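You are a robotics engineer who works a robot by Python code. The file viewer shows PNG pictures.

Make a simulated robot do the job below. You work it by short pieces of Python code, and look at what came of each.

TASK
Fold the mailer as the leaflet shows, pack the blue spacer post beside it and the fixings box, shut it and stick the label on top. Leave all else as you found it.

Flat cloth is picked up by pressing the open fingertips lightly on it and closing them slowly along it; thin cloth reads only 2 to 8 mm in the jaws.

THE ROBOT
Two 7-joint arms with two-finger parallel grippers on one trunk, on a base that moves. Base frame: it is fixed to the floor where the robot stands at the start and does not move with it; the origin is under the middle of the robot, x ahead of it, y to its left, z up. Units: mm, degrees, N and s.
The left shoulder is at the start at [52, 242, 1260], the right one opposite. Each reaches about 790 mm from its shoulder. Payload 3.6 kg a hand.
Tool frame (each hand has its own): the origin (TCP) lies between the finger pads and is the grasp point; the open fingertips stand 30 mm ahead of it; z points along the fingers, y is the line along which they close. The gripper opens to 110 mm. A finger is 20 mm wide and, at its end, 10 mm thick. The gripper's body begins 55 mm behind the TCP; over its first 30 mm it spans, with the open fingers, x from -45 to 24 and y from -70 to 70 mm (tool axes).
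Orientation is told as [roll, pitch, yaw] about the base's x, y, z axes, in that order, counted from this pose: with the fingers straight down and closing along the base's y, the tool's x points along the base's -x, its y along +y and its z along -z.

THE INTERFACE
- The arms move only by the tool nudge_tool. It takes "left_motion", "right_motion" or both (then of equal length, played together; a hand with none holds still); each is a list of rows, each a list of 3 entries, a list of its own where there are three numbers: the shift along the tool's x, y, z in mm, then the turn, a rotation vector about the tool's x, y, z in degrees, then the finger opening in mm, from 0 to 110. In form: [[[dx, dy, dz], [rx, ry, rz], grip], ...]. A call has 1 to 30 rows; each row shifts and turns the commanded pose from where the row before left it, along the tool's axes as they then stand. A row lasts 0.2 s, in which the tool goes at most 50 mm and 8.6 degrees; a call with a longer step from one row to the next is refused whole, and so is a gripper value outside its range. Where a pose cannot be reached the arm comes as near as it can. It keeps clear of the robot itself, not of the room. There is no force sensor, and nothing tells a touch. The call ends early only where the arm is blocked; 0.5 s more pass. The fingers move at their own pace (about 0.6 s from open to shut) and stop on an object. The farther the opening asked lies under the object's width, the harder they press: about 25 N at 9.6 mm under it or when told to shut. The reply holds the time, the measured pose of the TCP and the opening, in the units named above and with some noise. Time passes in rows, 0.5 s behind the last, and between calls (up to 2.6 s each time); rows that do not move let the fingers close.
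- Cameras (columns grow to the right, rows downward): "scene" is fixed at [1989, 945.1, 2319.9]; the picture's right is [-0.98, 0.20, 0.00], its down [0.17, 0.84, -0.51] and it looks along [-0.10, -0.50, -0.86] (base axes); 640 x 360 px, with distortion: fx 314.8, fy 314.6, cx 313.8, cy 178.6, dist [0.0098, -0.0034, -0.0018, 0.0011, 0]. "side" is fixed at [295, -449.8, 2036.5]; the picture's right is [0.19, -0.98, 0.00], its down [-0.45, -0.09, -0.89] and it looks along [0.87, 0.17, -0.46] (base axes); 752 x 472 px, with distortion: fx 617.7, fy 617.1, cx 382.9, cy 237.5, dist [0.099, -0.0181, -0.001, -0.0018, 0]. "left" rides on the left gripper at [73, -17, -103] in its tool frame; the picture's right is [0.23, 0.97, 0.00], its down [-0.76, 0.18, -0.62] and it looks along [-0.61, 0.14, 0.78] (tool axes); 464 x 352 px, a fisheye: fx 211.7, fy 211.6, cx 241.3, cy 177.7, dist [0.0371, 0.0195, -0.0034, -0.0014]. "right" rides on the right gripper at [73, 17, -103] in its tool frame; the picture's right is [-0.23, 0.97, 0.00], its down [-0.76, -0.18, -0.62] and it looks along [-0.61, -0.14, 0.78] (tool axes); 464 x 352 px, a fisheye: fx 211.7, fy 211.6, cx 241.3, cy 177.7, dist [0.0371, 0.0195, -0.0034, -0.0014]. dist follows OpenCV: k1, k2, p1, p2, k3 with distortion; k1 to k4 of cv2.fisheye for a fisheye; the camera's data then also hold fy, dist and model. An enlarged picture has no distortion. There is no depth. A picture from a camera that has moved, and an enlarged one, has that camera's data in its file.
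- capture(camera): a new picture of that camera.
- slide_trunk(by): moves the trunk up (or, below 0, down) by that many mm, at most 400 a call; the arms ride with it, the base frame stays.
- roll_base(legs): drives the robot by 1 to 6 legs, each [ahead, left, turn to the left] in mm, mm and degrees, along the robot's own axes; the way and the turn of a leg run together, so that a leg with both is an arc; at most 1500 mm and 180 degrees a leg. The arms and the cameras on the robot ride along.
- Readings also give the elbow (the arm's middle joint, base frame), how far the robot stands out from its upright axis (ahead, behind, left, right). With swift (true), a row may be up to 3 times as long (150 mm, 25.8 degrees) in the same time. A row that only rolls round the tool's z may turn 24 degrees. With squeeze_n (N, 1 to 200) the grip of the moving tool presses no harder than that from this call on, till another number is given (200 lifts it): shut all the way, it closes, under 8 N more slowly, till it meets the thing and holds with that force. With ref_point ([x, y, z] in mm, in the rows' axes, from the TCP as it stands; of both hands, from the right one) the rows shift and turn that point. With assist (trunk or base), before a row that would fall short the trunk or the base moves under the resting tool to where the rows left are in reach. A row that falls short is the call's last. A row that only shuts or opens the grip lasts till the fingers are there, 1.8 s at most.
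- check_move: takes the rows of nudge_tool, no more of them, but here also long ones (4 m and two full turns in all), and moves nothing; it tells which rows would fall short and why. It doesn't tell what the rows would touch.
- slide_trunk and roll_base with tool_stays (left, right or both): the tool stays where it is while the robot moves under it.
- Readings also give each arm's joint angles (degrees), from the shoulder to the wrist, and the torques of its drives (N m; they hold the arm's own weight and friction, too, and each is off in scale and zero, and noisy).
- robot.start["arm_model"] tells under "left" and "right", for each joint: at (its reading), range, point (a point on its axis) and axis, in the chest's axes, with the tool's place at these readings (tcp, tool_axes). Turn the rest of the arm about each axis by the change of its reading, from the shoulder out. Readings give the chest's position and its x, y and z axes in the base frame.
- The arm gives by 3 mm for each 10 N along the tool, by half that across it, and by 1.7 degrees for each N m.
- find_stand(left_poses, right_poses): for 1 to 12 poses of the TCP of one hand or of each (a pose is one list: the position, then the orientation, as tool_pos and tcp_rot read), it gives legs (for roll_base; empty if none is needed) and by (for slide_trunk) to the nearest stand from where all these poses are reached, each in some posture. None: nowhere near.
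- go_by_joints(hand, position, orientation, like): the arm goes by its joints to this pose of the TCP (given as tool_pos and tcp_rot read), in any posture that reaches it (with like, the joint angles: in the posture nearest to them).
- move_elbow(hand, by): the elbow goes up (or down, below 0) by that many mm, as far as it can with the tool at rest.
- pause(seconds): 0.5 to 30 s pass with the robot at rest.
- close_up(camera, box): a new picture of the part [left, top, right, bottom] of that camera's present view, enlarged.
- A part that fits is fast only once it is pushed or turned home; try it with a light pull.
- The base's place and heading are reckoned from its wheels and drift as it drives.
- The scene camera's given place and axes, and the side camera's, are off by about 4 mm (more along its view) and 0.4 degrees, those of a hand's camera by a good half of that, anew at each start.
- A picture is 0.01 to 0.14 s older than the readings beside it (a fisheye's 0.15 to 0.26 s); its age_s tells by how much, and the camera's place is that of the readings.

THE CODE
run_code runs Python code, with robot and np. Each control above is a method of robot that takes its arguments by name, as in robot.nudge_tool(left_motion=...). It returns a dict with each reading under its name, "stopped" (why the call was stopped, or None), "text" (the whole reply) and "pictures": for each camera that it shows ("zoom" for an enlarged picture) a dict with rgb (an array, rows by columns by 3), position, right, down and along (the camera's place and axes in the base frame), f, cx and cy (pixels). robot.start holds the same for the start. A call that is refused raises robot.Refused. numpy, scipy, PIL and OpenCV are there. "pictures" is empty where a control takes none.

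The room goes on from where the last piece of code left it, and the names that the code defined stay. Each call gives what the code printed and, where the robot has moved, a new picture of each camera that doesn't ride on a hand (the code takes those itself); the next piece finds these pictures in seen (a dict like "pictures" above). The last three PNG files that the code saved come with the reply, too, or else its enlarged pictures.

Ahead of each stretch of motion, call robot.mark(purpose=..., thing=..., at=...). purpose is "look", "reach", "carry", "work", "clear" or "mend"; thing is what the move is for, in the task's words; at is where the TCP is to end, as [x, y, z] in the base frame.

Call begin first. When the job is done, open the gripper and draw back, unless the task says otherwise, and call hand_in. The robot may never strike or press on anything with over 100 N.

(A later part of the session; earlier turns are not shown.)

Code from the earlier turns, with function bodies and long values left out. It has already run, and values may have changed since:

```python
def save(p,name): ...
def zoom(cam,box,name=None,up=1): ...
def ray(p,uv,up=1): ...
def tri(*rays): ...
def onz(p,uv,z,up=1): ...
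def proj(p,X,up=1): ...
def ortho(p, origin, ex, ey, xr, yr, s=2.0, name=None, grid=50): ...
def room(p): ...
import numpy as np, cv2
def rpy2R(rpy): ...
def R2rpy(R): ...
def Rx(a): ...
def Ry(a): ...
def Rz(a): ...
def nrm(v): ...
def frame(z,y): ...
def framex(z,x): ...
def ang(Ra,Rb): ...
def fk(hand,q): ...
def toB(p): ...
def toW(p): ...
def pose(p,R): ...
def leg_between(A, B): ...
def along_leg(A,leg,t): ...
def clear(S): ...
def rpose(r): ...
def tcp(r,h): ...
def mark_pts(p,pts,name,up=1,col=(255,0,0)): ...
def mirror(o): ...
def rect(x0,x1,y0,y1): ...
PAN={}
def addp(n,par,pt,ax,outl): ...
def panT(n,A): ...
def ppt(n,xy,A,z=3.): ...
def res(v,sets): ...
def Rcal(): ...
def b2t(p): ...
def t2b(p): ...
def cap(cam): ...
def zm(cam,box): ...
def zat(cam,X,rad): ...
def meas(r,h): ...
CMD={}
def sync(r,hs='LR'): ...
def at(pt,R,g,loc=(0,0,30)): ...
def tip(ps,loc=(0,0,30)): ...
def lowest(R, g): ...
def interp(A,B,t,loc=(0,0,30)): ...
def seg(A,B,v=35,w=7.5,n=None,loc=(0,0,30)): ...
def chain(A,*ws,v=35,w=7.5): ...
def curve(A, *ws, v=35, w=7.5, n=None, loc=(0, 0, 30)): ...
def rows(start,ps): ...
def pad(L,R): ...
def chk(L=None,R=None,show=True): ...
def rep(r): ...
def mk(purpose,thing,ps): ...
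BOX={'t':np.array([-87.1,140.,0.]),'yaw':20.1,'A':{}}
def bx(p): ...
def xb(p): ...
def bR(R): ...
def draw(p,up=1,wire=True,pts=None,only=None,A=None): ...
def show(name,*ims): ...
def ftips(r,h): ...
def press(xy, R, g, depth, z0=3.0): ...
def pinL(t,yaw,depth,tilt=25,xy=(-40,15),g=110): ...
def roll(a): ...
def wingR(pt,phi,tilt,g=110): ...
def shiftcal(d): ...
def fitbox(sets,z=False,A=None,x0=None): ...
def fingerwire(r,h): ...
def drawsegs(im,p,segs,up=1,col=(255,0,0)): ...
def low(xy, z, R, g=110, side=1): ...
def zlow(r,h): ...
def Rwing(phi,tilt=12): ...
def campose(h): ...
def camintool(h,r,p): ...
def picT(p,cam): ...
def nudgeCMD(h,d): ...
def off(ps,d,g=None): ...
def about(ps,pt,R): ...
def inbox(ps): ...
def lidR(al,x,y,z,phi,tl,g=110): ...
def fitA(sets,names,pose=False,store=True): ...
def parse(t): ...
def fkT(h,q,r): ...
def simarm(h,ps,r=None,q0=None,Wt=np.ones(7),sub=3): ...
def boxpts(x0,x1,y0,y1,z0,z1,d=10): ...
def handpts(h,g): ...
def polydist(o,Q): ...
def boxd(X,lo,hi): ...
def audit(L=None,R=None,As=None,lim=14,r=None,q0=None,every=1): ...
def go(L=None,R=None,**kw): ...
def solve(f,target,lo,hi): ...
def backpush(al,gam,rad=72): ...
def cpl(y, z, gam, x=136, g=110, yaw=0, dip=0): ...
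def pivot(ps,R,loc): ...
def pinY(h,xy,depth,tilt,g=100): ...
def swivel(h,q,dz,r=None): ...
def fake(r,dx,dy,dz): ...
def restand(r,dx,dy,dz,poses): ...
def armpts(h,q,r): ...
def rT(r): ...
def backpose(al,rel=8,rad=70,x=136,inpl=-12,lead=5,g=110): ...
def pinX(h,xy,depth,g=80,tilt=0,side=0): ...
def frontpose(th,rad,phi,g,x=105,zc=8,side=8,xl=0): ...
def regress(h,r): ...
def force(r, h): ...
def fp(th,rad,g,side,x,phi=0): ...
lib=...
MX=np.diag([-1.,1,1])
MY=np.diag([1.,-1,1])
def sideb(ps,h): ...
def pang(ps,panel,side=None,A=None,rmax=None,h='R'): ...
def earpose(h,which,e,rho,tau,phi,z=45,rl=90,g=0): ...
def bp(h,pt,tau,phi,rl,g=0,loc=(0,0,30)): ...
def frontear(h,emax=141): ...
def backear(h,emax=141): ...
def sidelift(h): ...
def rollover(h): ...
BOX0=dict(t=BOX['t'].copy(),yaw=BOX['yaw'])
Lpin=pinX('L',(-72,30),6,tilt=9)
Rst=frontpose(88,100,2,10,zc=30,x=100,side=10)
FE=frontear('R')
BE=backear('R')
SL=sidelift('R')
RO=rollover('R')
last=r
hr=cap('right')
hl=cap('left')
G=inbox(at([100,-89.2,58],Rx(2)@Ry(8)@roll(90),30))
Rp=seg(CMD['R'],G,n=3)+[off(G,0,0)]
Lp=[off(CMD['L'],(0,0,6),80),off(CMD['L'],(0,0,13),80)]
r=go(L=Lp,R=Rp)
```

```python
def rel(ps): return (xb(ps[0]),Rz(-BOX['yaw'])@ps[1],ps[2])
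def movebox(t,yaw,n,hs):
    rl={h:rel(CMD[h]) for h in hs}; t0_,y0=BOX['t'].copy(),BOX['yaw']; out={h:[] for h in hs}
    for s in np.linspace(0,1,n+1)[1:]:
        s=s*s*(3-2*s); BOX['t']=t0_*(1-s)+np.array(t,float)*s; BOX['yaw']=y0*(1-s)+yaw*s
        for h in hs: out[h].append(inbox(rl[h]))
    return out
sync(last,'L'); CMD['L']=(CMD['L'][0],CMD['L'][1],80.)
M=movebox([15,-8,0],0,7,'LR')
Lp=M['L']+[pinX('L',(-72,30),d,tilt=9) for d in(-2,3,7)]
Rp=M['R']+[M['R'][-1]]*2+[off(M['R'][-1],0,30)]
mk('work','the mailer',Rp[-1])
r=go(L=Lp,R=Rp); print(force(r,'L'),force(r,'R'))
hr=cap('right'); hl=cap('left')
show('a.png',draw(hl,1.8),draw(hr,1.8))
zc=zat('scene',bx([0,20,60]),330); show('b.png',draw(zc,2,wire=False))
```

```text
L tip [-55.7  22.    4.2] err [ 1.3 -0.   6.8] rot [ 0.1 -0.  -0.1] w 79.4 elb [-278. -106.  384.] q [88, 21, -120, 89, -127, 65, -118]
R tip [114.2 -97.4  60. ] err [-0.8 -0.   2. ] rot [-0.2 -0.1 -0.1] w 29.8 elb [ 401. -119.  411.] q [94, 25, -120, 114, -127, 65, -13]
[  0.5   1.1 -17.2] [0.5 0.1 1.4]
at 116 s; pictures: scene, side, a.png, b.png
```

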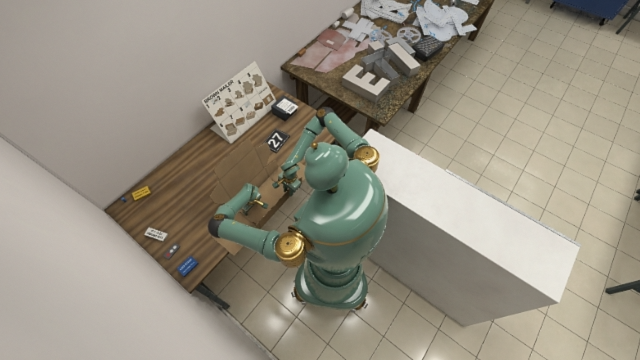

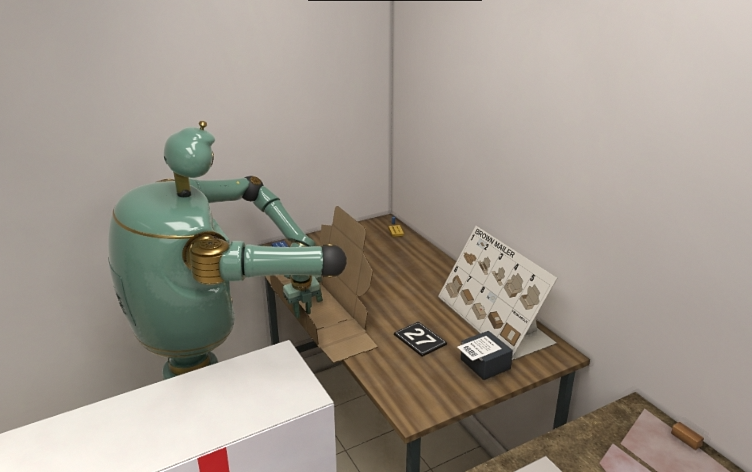

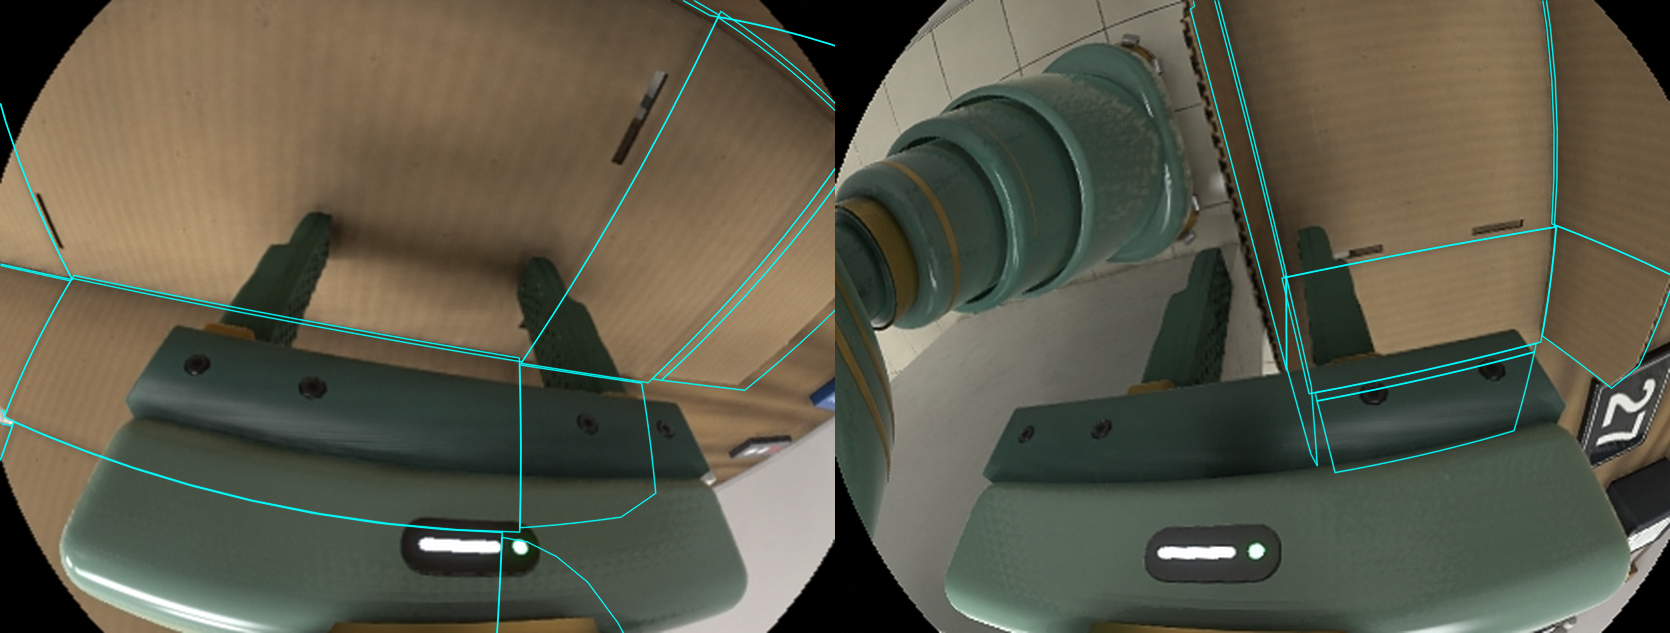

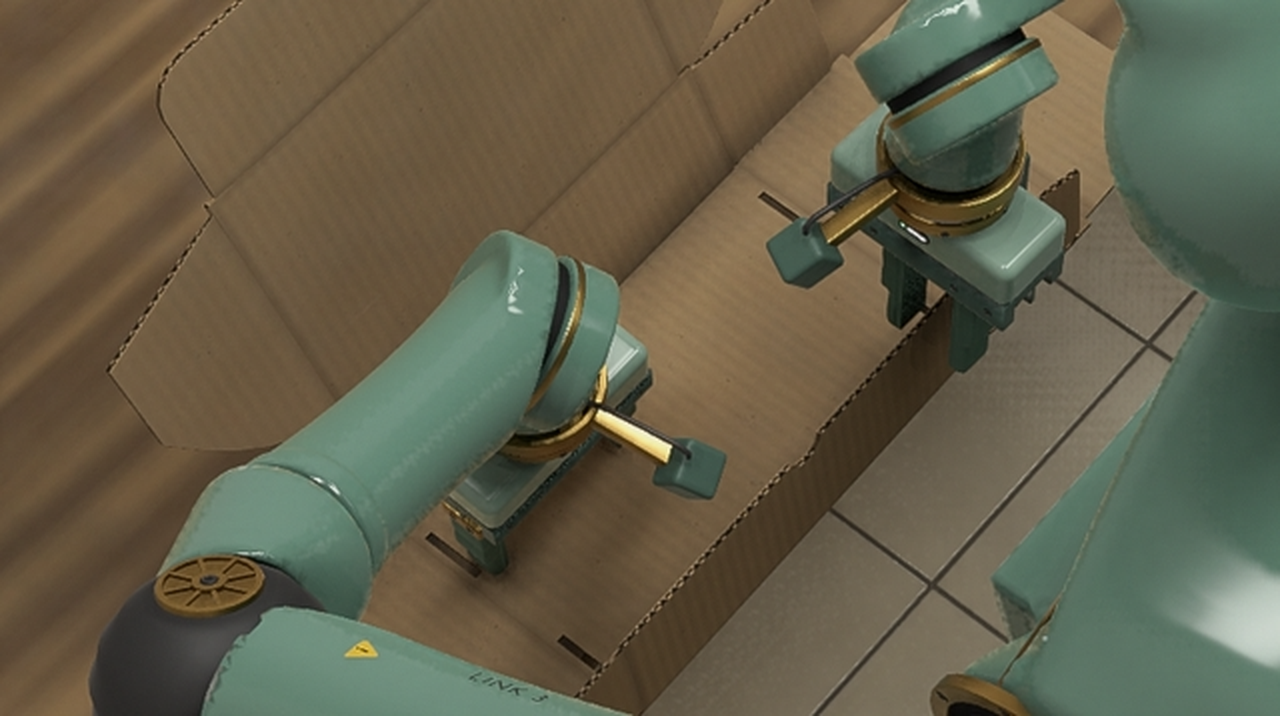

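```python
v1=fitbox([(hl,1.8,[((-127.7,-64),(661,73)),((-127.7,-28),(617,162)),((127.7,28),(38,194)),((127.7,64),(62,247))]),(hr,1.8,[((127.7,28),(1473-835,232)),((127.7,64),(1523-835,223)),((127.7,-28),(1382-835,248))])])
BOX1=dict(t=BOX['t'].copy(),yaw=BOX['yaw'])
fitA([(zc,2,[('base',(127.7,64),(761,194)),('base',(-127.7,64),(428,536)),('base',(-127.7,-28),(560,638)),('base',(131,87),(738,163)),('front',(-11,-175.3),(803,460)),('front',(11,-175.3),(821,429)),('earFR',(213.5,-157),(1077,173)),('lid',(-122.5,344.7),(205,205)),('wingL',(-202.2,311),(110,370)),('lid',(122.5,176),(680,74))])],['front','back','lid'],pose=True)
BOX['t']=np.array([v1[0],v1[1],0]); BOX['yaw']=v1[2]
def earpose(h,which,e,rho,tau,phi,z=45,rl=90,g=0):
    nm='ear'+which+h; sg=1 if which=='F' else -1; wall='front' if which=='F' else 'back'
    def P(a):
        Rw,tw=panT(wall,BOX['A']); c=Rw@np.array([131+rho*np.cos(np.radians(a)),-sg*(87+z),1.5+rho*np.sin(np.radians(a))])+tw
        return sideb(at(c,Rx(phi)@Ry(tau)@roll(rl),g,(0,-sg*(g/2+5) if g>0 else 0,30)),h)
    side=None if g==0 else (-sg if h=='R' else sg)
    return P(solve(lambda a:pang(P(a),nm,side,h=h),e,e-32,e))
def frontear(h,emax=139):
    return [earpose(h,'F',e,rho,tau,phi,g=g,z=48) for e,rho,tau,phi,g in[(-4,60,10,2,36),(15,60,10,2,48),(40,60,11,2,55),(65,60,12,2,55),(90,60,14,2,55),(115,60,16,2,55),(emax,60,18,2,55)]]
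FE=frontear('R')
P=curve(CMD['R'],*FE,v=24); P+=[P[-1]]
Pb=curve(FE[-1],FE[-2],FE[-3],earpose('R','F',70,62,14,4,g=50,z=48),v=28)
audit(R=P+Pb,As=[{'earFR':max(0,np.nan_to_num(pang(p,'earFR',-1)))} for p in P]+[{'earFR':max(90,pang(p,'earFR',-1))} for p in Pb],lim=12)
```

```text
fit [16.2 -7.4 -0.2] res mm [ 3.9 -0.2  2.4  1.5 -1.4 -0.9 -1.2  0.9  0.9  1.2  1.5  1.7  1.7  1.1]
fit {'front': 85.5, 'back': 78.3, 'lid': -0.7, 'x': 18.1, 'y': -7.8, 'yaw': 0.4} res [ 0.4 -1.2  1.7 -1.   1.7 -1.1 -2.3  1.4 -4.3  2.4  1.3  1.8  1.3 -2.2  1.1 -0.8 -0.5 -0.3 -0.5  1.1]
15 rows; near: L fing-table 0@0, L fing-base 0@0, L fing-sideL 10@0, R fing-front 11@0, R fing-earFR 0@0
  R q end [94, 36, -120, 103, -112, 53, -36] margin [74, 51, 22, 26, 36, 102, 134] min|j6| 52 maxdq 5 err 0.0 0.0 elb [ 455. -144.  416.]
at 116 s; pictures: none, as the robot has not moved
```

```python
mk('work','the front right ear of the mailer',FE[-1])
r=go(R=P); print(pang(meas(r,'R')+(55,),'earFR',-1),force(r,'L'),force(r,'R'))
BOX['A']['earFR']=139
hr=cap('right'); im1=draw(hr,1.8)
r=go(R=Pb); BOX['A']['earFR']=90
hr=cap('right')
show('a.png',im1,draw(hr,1.8))
```

```text
L tip [-57.3  23.8   3.4] err [-0.3  1.5  6. ] rot [ 0.5  0.  -0. ] w 79.6 elb [-276. -107.  386.] q [88, 21, -120, 88, -128, 64, -118]
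R tip [113.4 -20.2  52.2] err [ 3.  -1.1 -1.9] rot [-0.3 -0.6  0.4] w 55.7 elb [ 413. -124.  398.] q [90, 28, -116, 98, -110, 53, -34]
137.86221644815015 [  3.8  -1.6 -16.7] [-3.8  4.2 -0.1]
L tip [-56.6  24.2   5.4] err [0.4 2.  8. ] rot [ 0.4 -0.   0. ] w 79.9 elb [-278. -108.  380.] q [88, 21, -120, 89, -128, 65, -118]
R tip [180.6 -14.2  55.6] err [ 1.1  2.  -0. ] rot [-0.2  0.   0.1] w 50.0 elb [ 457. -142.  418.] q [95, 36, -120, 103, -112, 53, -36]
at 120 s; pictures: scene, side, a.png
```

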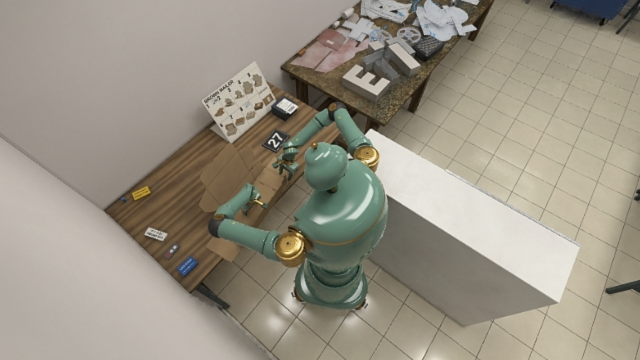

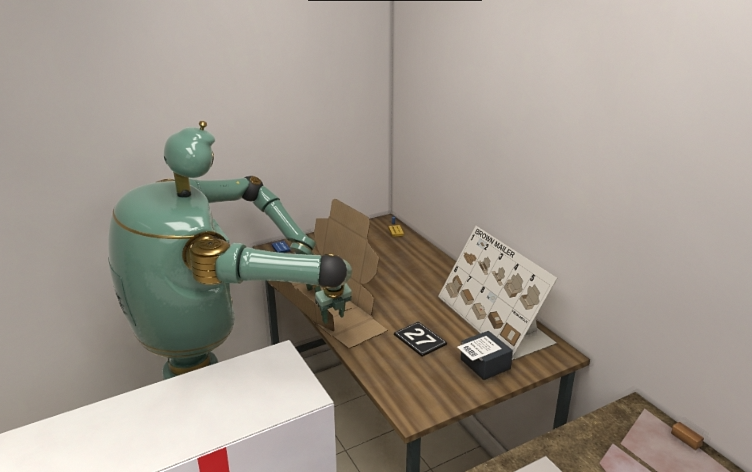

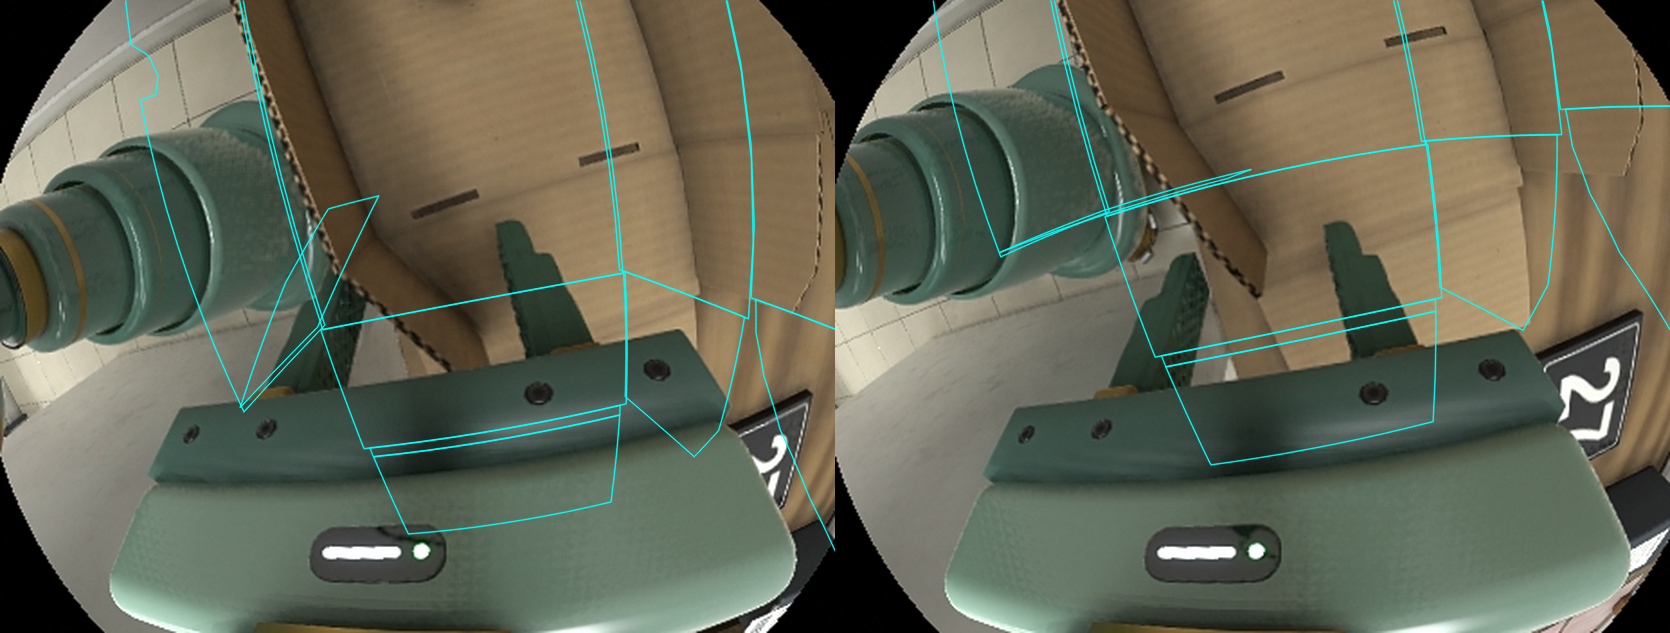

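```python
BOX['yaw']=14; BOX['t']=np.array([18,15,0.]); BOX['A'].update(earFR=22,front=90)
hl=cap('left'); zc=zat('scene',bx([0,20,60]),330); zs=zat('side',bx([120,-30,40]),220)
show('a.png',draw(hl,1.7,wire=False),draw(zs,1.3,wire=False)); show('b.png',draw(zc,2,wire=False))
```

```text
at 120 s; pictures: a.png, b.png
```

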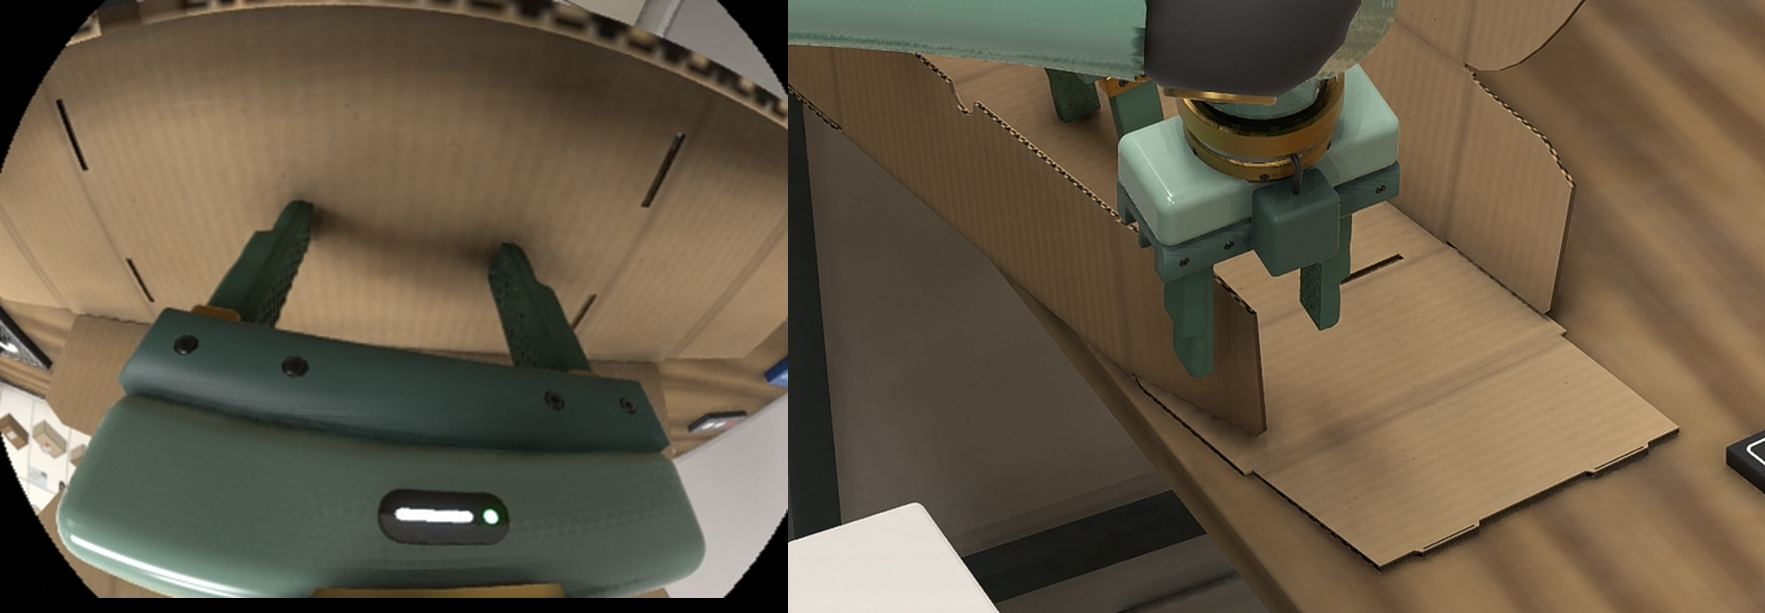

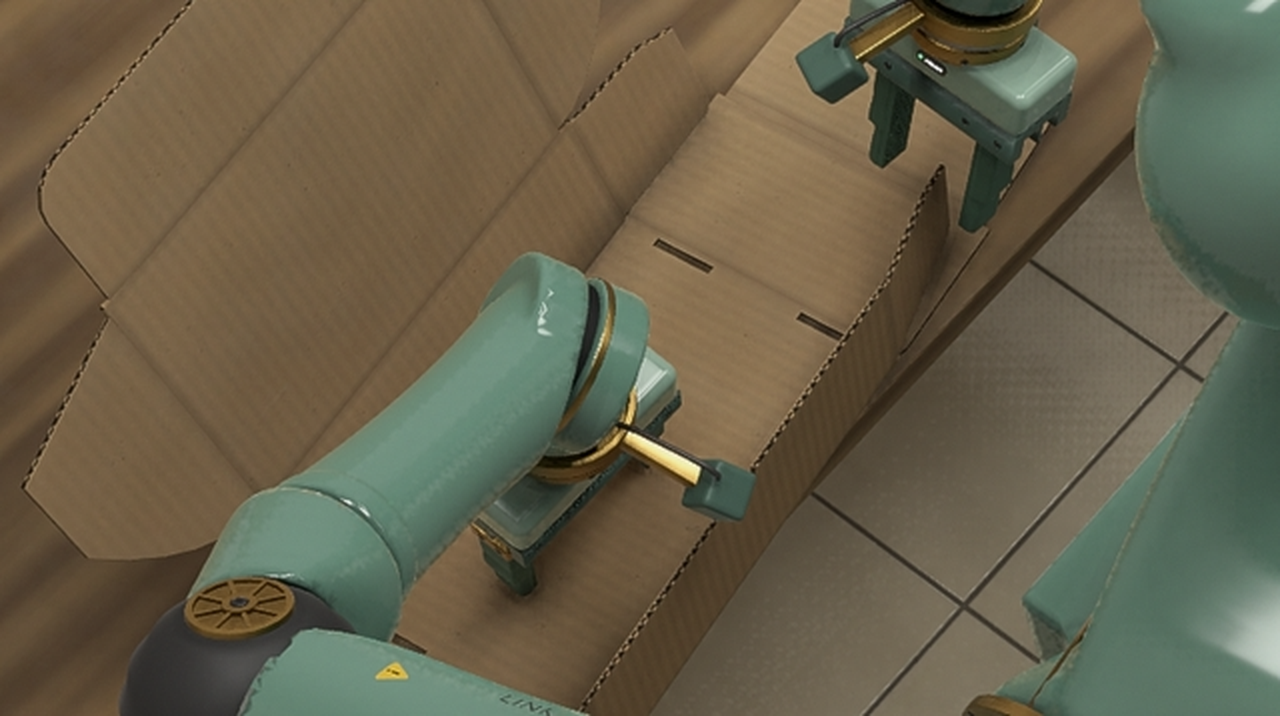

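```python
fitA([(zc,2,[('base',(127.7,64),(655,243)),('base',(127.7,28),(712,269)),('base',(127.7,-28),(799,316)),('base',(131,87),(627,216)),('front',(131,-175.3),(887,280)),('earFR',(213.5,-157),(941,167)),('lid',(-122.5,344.7),(103,305)),('wingL',(-202.2,311),(24,486)),('lid',(122.5,176),(560,127)),('earBR',(213.5,157),(669,30))]),
      (zs,1.3,[('base',(127.7,64),(1402-788,257)),('inR',(316,-81.5),(1381-788,566)),('inR',(316,81.5),(1678-788,429)),('earFR',(213.5,-157),(1257-788,312)),('earFR',(213.5,-91),(1267-788,431)),('earBR',(213.5,157),(1573-788,186)),('front',(11,-175.3),(977-788,104))])],['front','back','lid','earFR'],pose=True)
v1=fitbox([(hl,1.7,[((-127.7,-64),(681,134)),((-127.7,-28),(646,207)),((-127.7,28),(593,295)),((127.7,-64),(59,100)),((127.7,-28),(86,169)),((127.7,28),(129,259)),((127.7,64),(153,302))])])
print(xb(tip(meas(last,'L'))),force(last,'L'))
```

```text
fit {'front': 86.2, 'back': 77.1, 'lid': -0.2, 'earFR': 13.9, 'x': -30.8, 'y': 23.5, 'yaw': 8.2} res [-0.1 -1.4 -1.1  0.1 -1.  -0.8 -2.   0.9 -0.8  1.1 -1.8 -1.1 -0.   1.1 -0.8  0.3 -0.9  2.6  0.7 -1.1 -0.2  0.8 -1.2  3.5  0.9  2.2 -0.6  1.9  1.   2.6  0.8
  2.2 -1.5  0.4]
fit [-29.5  24.4   8.3] res mm [ 2.   0.   0.8  1.   1.7  1.4 -1.6  0.4 -1.2  1.5 -1.4  0.2 -1.   0.4]
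[-25.4   4.4   5.4] [  1.5  -1.5 -15.8]
at 120 s; pictures: none, as the robot has not moved
```

```python
BOX['t']=np.array([-30,24,0.]); BOX['yaw']=8.2
print(xb(tip(meas(last,'R'))))
G=inbox(at([105,-91.3,58],Rx(3.5)@Ry(8)@roll(90),30))
Rp=curve(CMD['R'],inbox(at([165,-83,58],Rx(3.5)@Ry(11)@roll(90),44)),G,v=26)+[off(G,0,0)]
n=len(Rp)
Lp=[CMD['L']]*(n-4)+curve(CMD['L'],off(CMD['L'],(0,0,13)),pinX('L',(-68,26),-7,tilt=9),n=4)
audit(L=Lp,R=Rp,lim=10)
mk('mend','the mailer',Rp[-1])
r=go(L=Lp,R=Rp); print(force(r,'L'),force(r,'R'))
```

```text
[203.  -67.8  55.6]
5 rows; near: L fing-table 0@0, L fing-base 0@0, R fing-front 0@4
  L q end [89, 26, -119, 88, -126, 65, -117] margin [81, 44, 27, 54, 36, 98, 54] min|j6| 64 maxdq 2 err 0.0 0.0 elb [-306. -115.  387.]
  R q end [95, 18, -120, 103, -117, 61, -27] margin [74, 41, 26, 40, 47, 103, 136] min|j6| 54 maxdq 4 err 0.0 0.0 elb [ 366. -104.  421.]
L tip [-99.8  40.3  13.6] err [1.2 0.3 2.2] rot [-0.2 -0.  -0.2] w 80.0 elb [-306. -114.  392.] q [89, 26, -119, 88, -125, 65, -117]
R tip [ 89.5 -50.6  56.5] err [ 2.6  0.7 -1.6] rot [0.1 0.  0.1] w 2.7 elb [ 369. -105.  420.] q [95, 19, -120, 103, -118, 61, -27]
[-0.2  0.4 -1.3] [0.9 1.2 0.6]
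at 121 s; pictures: scene, side
```

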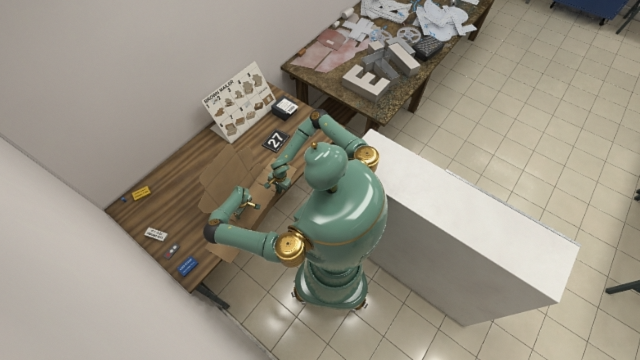

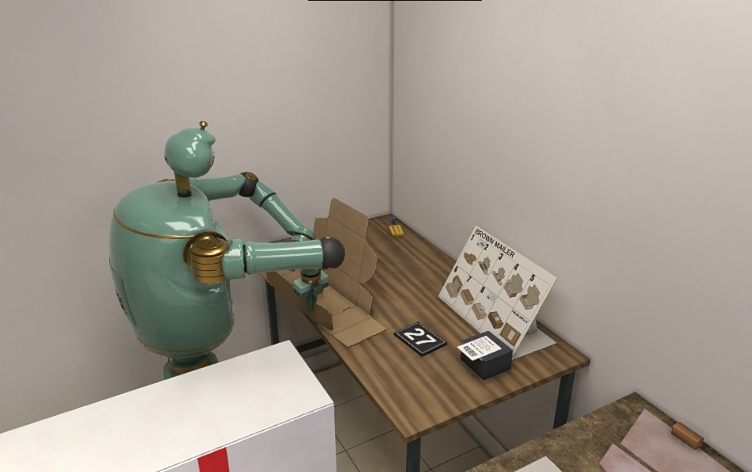

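```python
M=movebox([15,-8,0],0,7,'LR')
Lp=M['L']+[pinX('L',(-70,28),d,tilt=9) for d in(-2,4,9)]
Rp=M['R']+[M['R'][-1]]*2+[off(M['R'][-1],0,24)]
BOX['A'].update(front=86,back=77,lid=0,earFR=14)
def earcage(h,e,rho=52,z=36,g=5,lead=3):
    R=Ry(-lead)@framex([0,1,0],[-1,0,0]); ps=at([131+rho,-87-z,1.5],R,g)
    Rt,t=panT('earFR',dict(BOX['A'],earFR=e)); return sideb((Rt@ps[0]+t,Rt@ps[1],g),h)
Rp+=curve(Rp[-1],earcage('R',8,rho=25,z=48,g=24,lead=0),earcage('R',14,g=20,lead=0),v=24)
Rf=[earcage('R',14,g=8,lead=0)]+[earcage('R',e,lead=min(3,(e-14)/5)) for e in np.linspace(14,139,18)[1:]]
As=[{}]*len(Rp)+[{'earFR':14}]+[{'earFR':e} for e in np.linspace(14,139,18)[1:]]
audit(L=Lp,R=Rp+Rf,As=As,lim=10,every=2)
r=go(L=Lp,R=Rp); print(force(r,'L'),force(r,'R'))
hr=cap('right'); hl=cap('left')
show('a.png',draw(hl,1.7),draw(hr,1.7))
```

```text
32 rows; near: L fing-table 0@8, L fing-base 0@8, L fing-sideL 7@2, R fing-front 0@4, R fing-earFR 0@30
  L q end [87, 20, -120, 88, -128, 64, -117] margin [81, 43, 27, 53, 36, 98, 55] min|j6| 63 maxdq 1 err 0.0 0.0 elb [-276. -107.  375.]
  R q end [109, 2, -141, 104, -106, 45, -145] margin [61, 25, 6, 27, 34, 98, 27] min|j6| 44 maxdq 8 err 0.0 0.0 elb [287. -96. 485.]
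L tip [-53.5  21.5   3.4] err [1.6 1.5 8. ] rot [-0.   0.1  0.2] w 79.6 elb [-279. -106.  382.] q [88, 20, -120, 89, -127, 65, -118]
R tip [196.9 -85.9  39.8] err [ 0.4 -1.   1.5] rot [ 0.1 -0.   0. ] w 19.8 elb [ 425. -125.  438.] q [100, 29, -131, 116, -129, 63, -27]
[  0.3   0.6 -18.1] [-1.5  1.  -0.5]
at 125 s; pictures: scene, side, a.png
```

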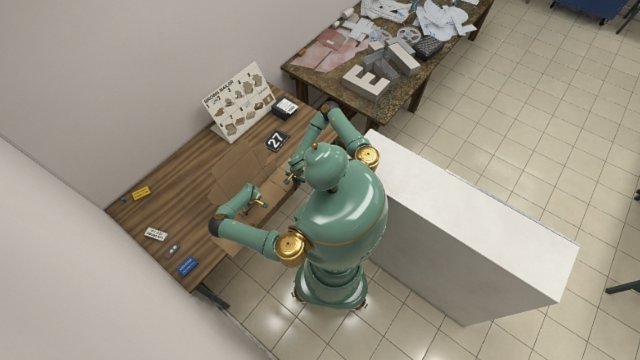

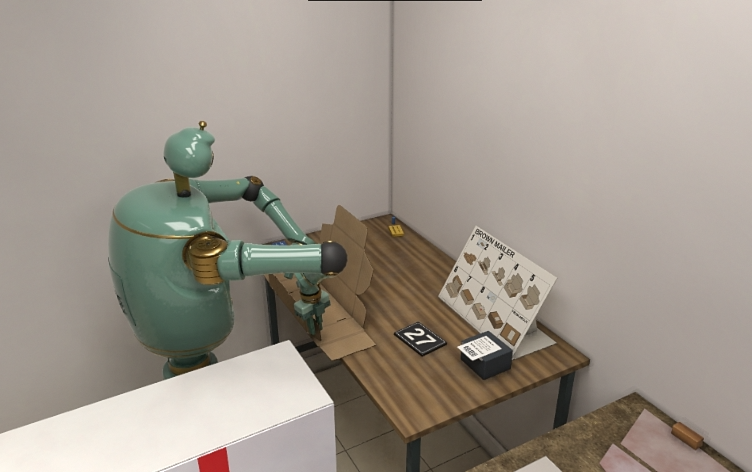

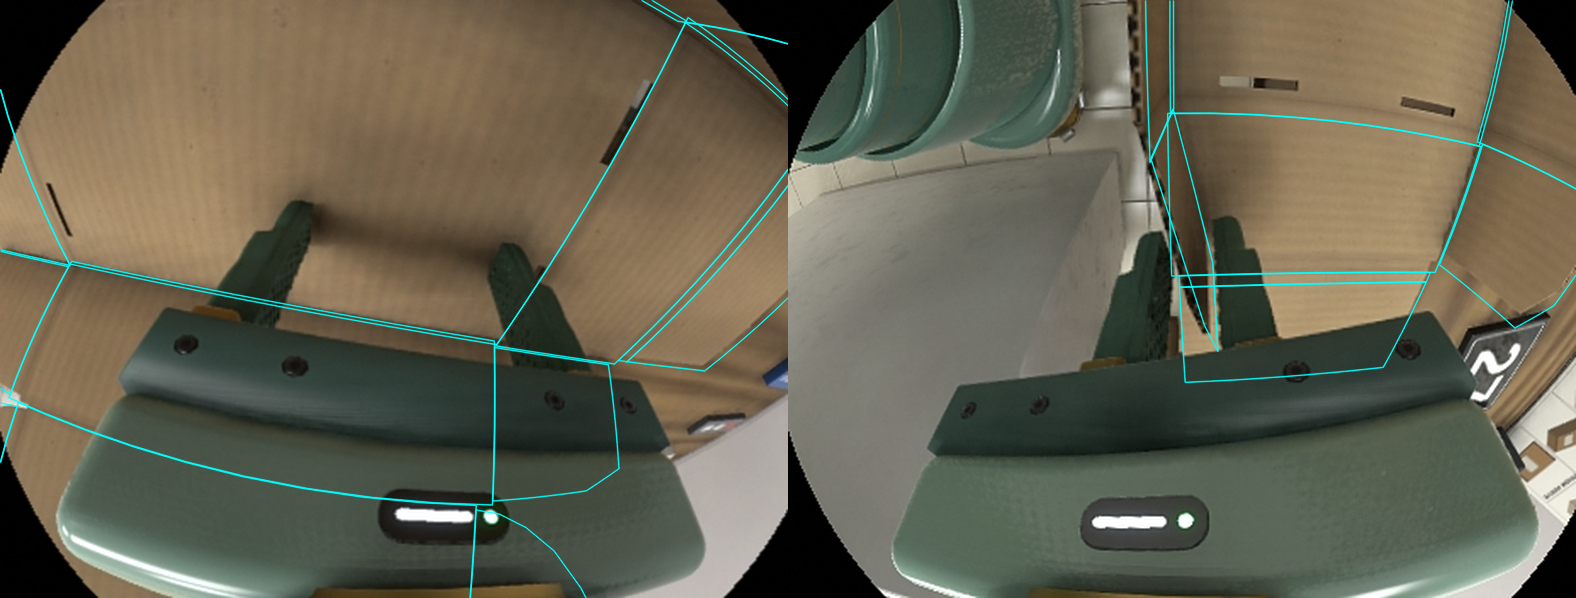

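```python
v1=fitbox([(hl,1.7,[((-127.7,-64),(646,81)),((-127.7,-28),(605,163)),((127.7,28),(49,184)),((127.7,64),(70,236))]),(hr,1.7,[((127.7,28),(1402-788,102)),((127.7,64),(1454-788,111)),((127.7,-28),(1298-788,85)),((127.7,-64),(1220-788,80))])])
BOX['t']=np.array([v1[0],v1[1],0]); BOX['yaw']=v1[2]
Rf=[earcage('R',14,g=8,lead=0)]+[earcage('R',e,lead=min(3,(e-14)/5)) for e in np.linspace(14,139,18)[1:]]
chk(R=Rf)
mk('work','the front right ear of the mailer',Rf[-1])
r=go(L=[off(CMD['L'],(0,0,-1.5))],R=Rf); print(force(r,'L'),force(r,'R'))
BOX['A']['earFR']=139
hr=cap('right'); zs=zat('side',bx([60,20,110]),300)
show('a.png',draw(hr,1.7),draw(zs,1.4,only=['back','lid','wingR','earBR','front','earFR','inR']))
```

```text
fit [ 7.  -8.1 -0.2] res mm [ 6.5  1.1  4.2  2.1 -1.7 -1.  -0.6  0.4  0.6  1.5  1.1  3.5  0.9  1.9  0.6  1.6]
check(18 rows): every row is in reach
Traceback (most recent call last):
  File "code94", line 7, in <module>
    r=go(L=[off(CMD['L'],(0,0,-1.5))],R=Rf); print(force(r,'L'),force(r,'R'))
Refused: row 2 steps farther than a row can; nothing moved
at 125 s; pictures: scene, side
```

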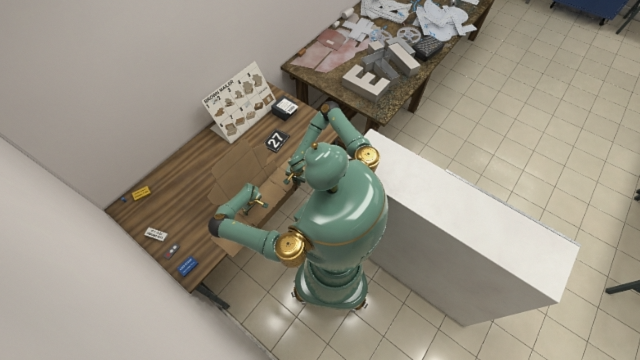

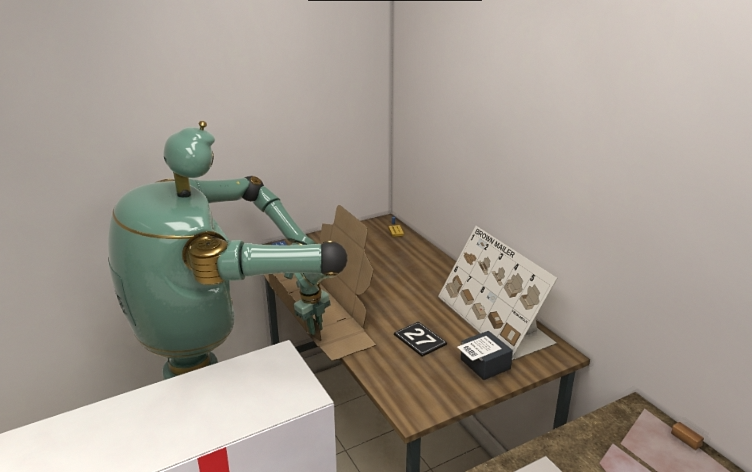

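```python
fitbox([(hl,1.7,[((-127.7,-64),(646,81)),((-127.7,-28),(605,163)),((127.7,28),(49,184)),((127.7,64),(70,236))])],z=True)
fitbox([(hr,1.7,[((127.7,28),(1402-788,102)),((127.7,64),(1454-788,111)),((127.7,-28),(1298-788,85)),((127.7,-64),(1220-788,80))])],z=True)
BOX['t']=np.array([10,-8,0.]); BOX['yaw']=0
zc=zat('scene',bx([0,20,60]),300); zs=zat('side',bx([100,20,110]),280)
show('a.png',drawsegs(draw(zc,1.6,only=['base','back','lid','front','earBR']),zc,fingerwire(last,'L'),1.6),draw(zs,1.2,only=['back','lid','wingR','earBR','front','earFR','inR']))
```

```text
fit [10.4 -6.   0.2 -3.3] res mm [ 0.7 -0.4 -0.9  0.4 -0.4 -0.3  0.6  0.2]
fit [ 5.3 -9.4  0.2 -1.6] res mm [-0.3 -0.9  0.2  0.6  0.1  0.1  0.   0.2]
at 125 s; pictures: a.png
```

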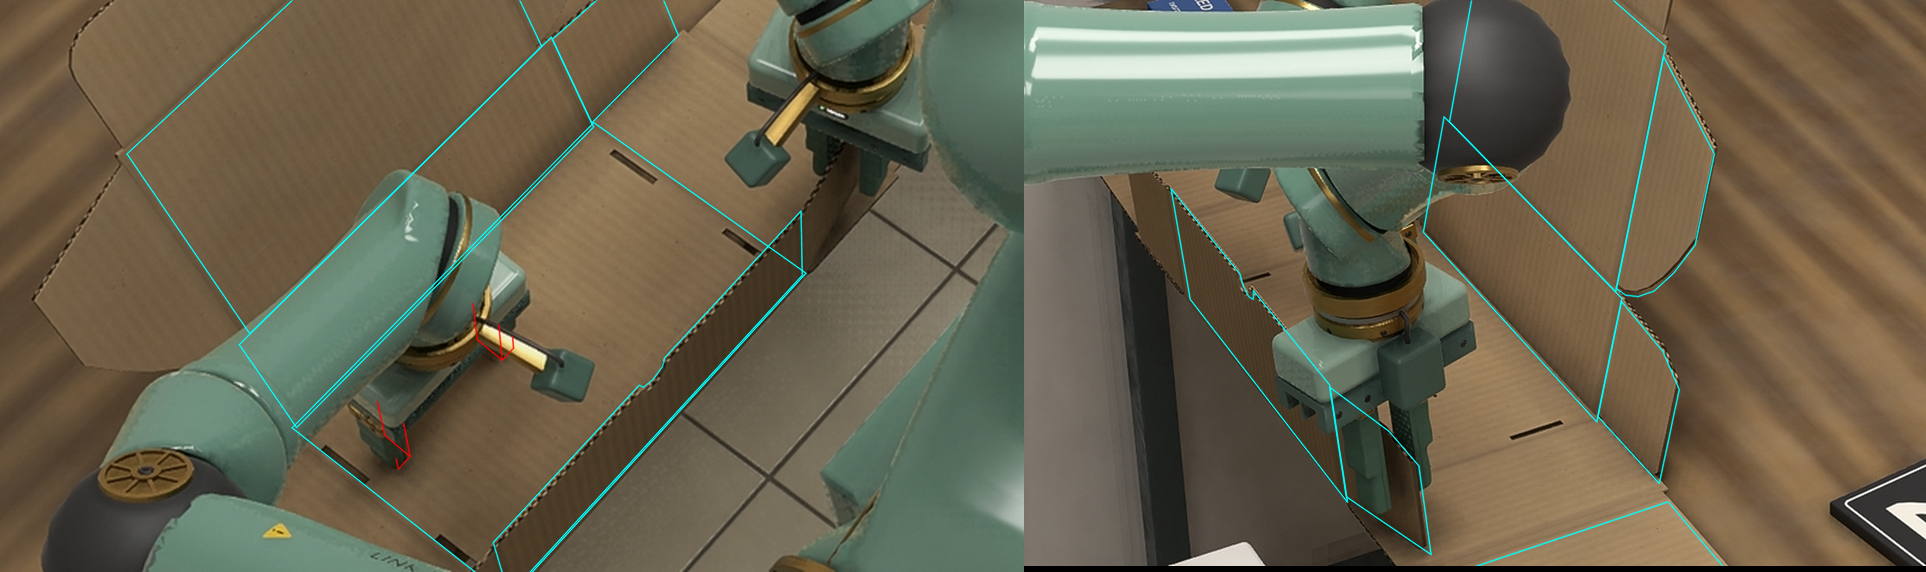

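```python
import inspect
rep(last); print(BOX); print(CMD['R'][2],CMD['L'][2])
Rf=[earcage('R',14,g=8,lead=0)]+[earcage('R',e,lead=min(3,(e-14)/12)) for e in np.linspace(14,139,20)[1:]]
print(np.round([ang(a[1],b[1]) for a,b in zip([CMD['R']]+Rf,Rf)],1))
As=[{'earFR':e} for e in np.linspace(14,139,20)]
audit(R=Rf,As=As)
a=zat('scene',[10,0,60],330); b=cap('right'); c=cap('left'); d=zat('side',[10,0,60],330)
show('a.png',draw(a),draw(d)); show('b.png',draw(c,2),draw(b,2))
```

```text
L tip [-53.5  21.5   3.4] err [1.6 1.5 8. ] rot [-0.   0.1  0.2] w 79.6 elb [-279. -106.  382.] q [88, 20, -120, 89, -127, 65, -118]
R tip [196.9 -85.9  39.8] err [ 0.4 -1.   1.5] rot [ 0.1 -0.   0. ] w 19.8 elb [ 425. -125.  438.] q [100, 29, -131, 116, -129, 63, -27]
{'t': array([10., -8.,  0.]), 'yaw': 0, 'A': {'back': 77, 'lid': 0, 'wingR': 2, 'front': 86, 'earFR': 14, 'earBR': 0}}
20.0 80.0
[0.  7.1 7.1 7.1 7.1 7.1 6.8 6.6 6.6 6.6 6.6 6.6 6.6 6.6 6.6 6.6 6.6 6.6 6.6 6.6]
20 rows; near: L fing-table 0@0, L fing-base 0@0, L cam-front 12@0, R fing-front 11@19, R fing-earFR 0@17
  R q end [108, 3, -140, 103, -106, 47, -146] margin [62, 26, 7, 29, 35, 101, 26] min|j6| 46 maxdq 7 err 0.0 0.0 elb [288. -98. 480.]
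at 125 s; pictures: a.png, b.png
```

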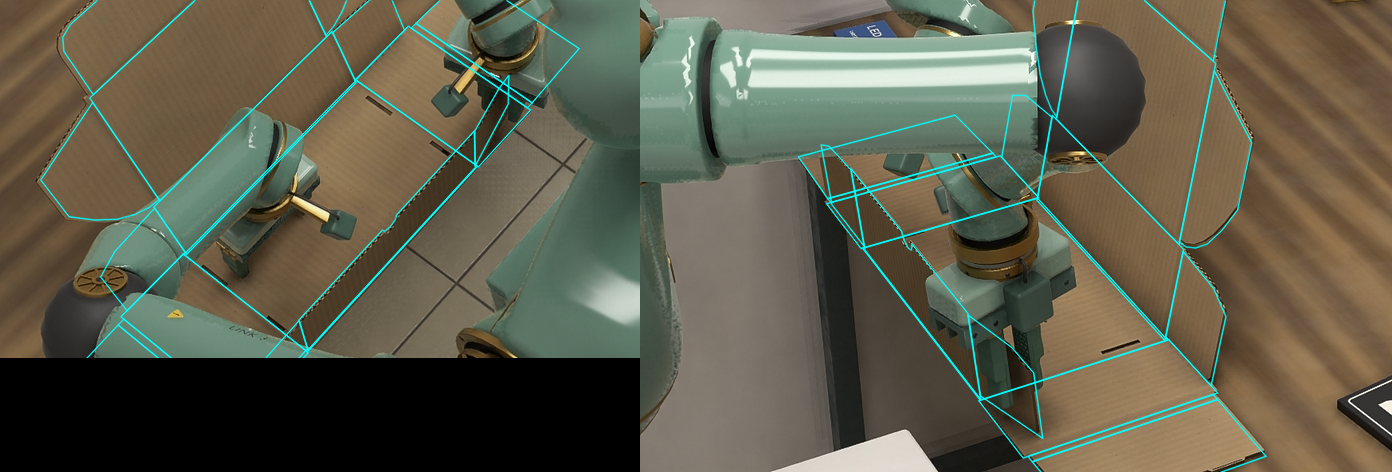

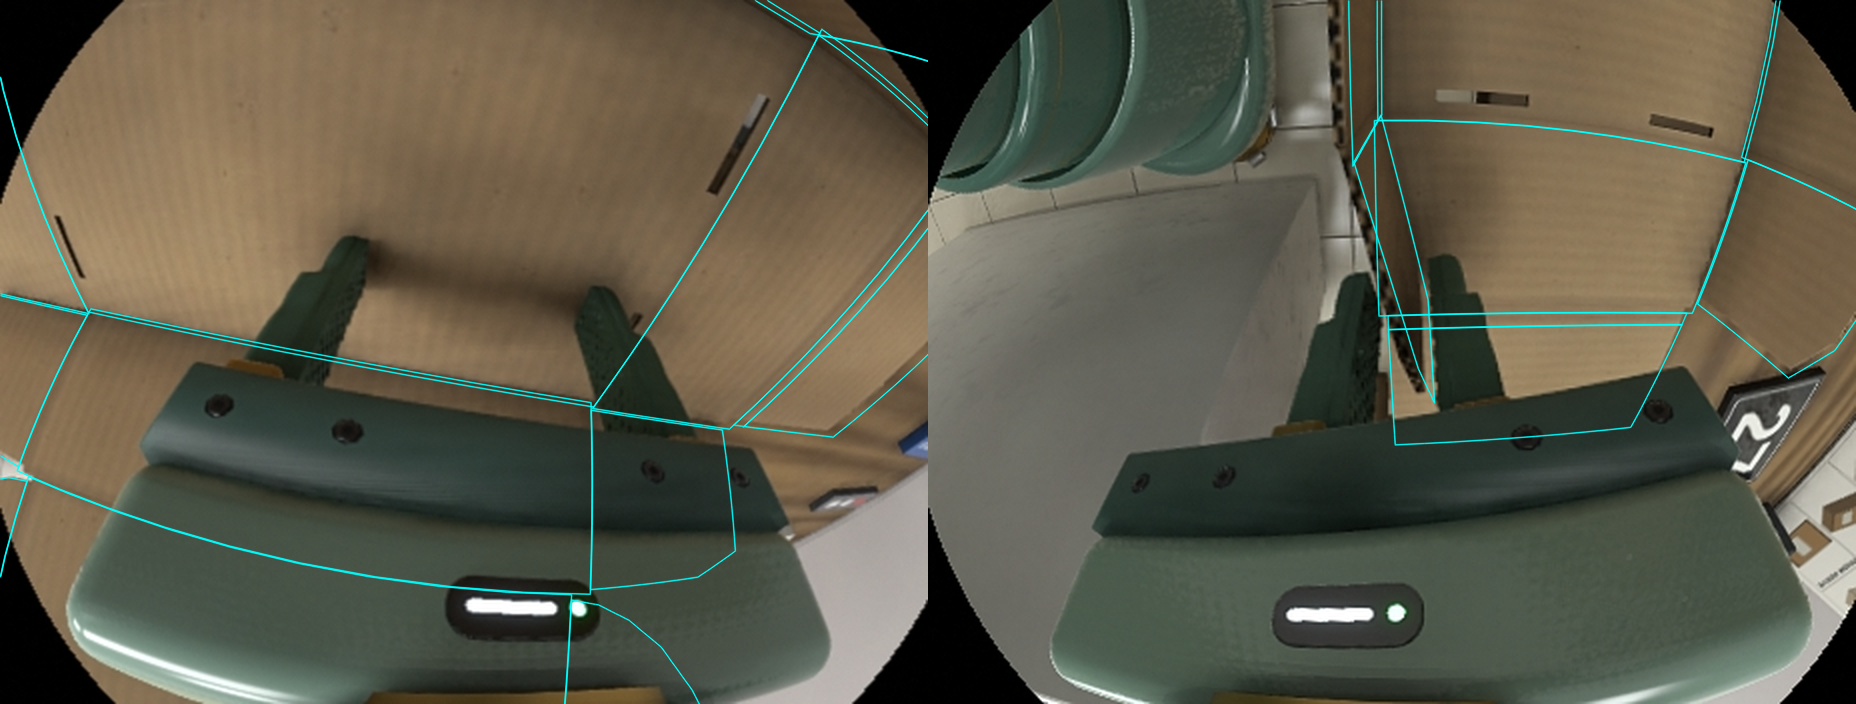

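```python
mk('work','front right ear of the mailer',Rf[-1])
Lp=[off(CMD['L'],[0,0,-1.5],80)]
r=go(L=Lp,R=Rf[:12])
print(force(r,'L'),force(r,'R'))
BOX['A']['earFR']=np.linspace(14,139,20)[11]
a=zat('scene',[10,0,60],330); b=cap('right'); c=cap('left'); d=zat('side',[10,0,60],330)
show('a.png',draw(a),draw(d)); show('b.png',draw(c,2),draw(b,2))
```

```text
L tip [-53.   21.5   3.4] err [2.1 1.5 9.5] rot [-0.   0.1  0.2] w 79.5 elb [-279. -106.  382.] q [88, 20, -120, 88, -127, 64, -118]
R tip [146.5 -46.5  41.8] err [ 2.3 -1.   0.7] rot [ 0.4  0.2 -0.2] w 5.9 elb [ 363. -102.  443.] q [100, 18, -130, 104, -118, 60, -106]
[  3.2   2.5 -25.1] [-1.4  1.1  0.4]
at 128 s; pictures: scene, side, a.png, b.png
```

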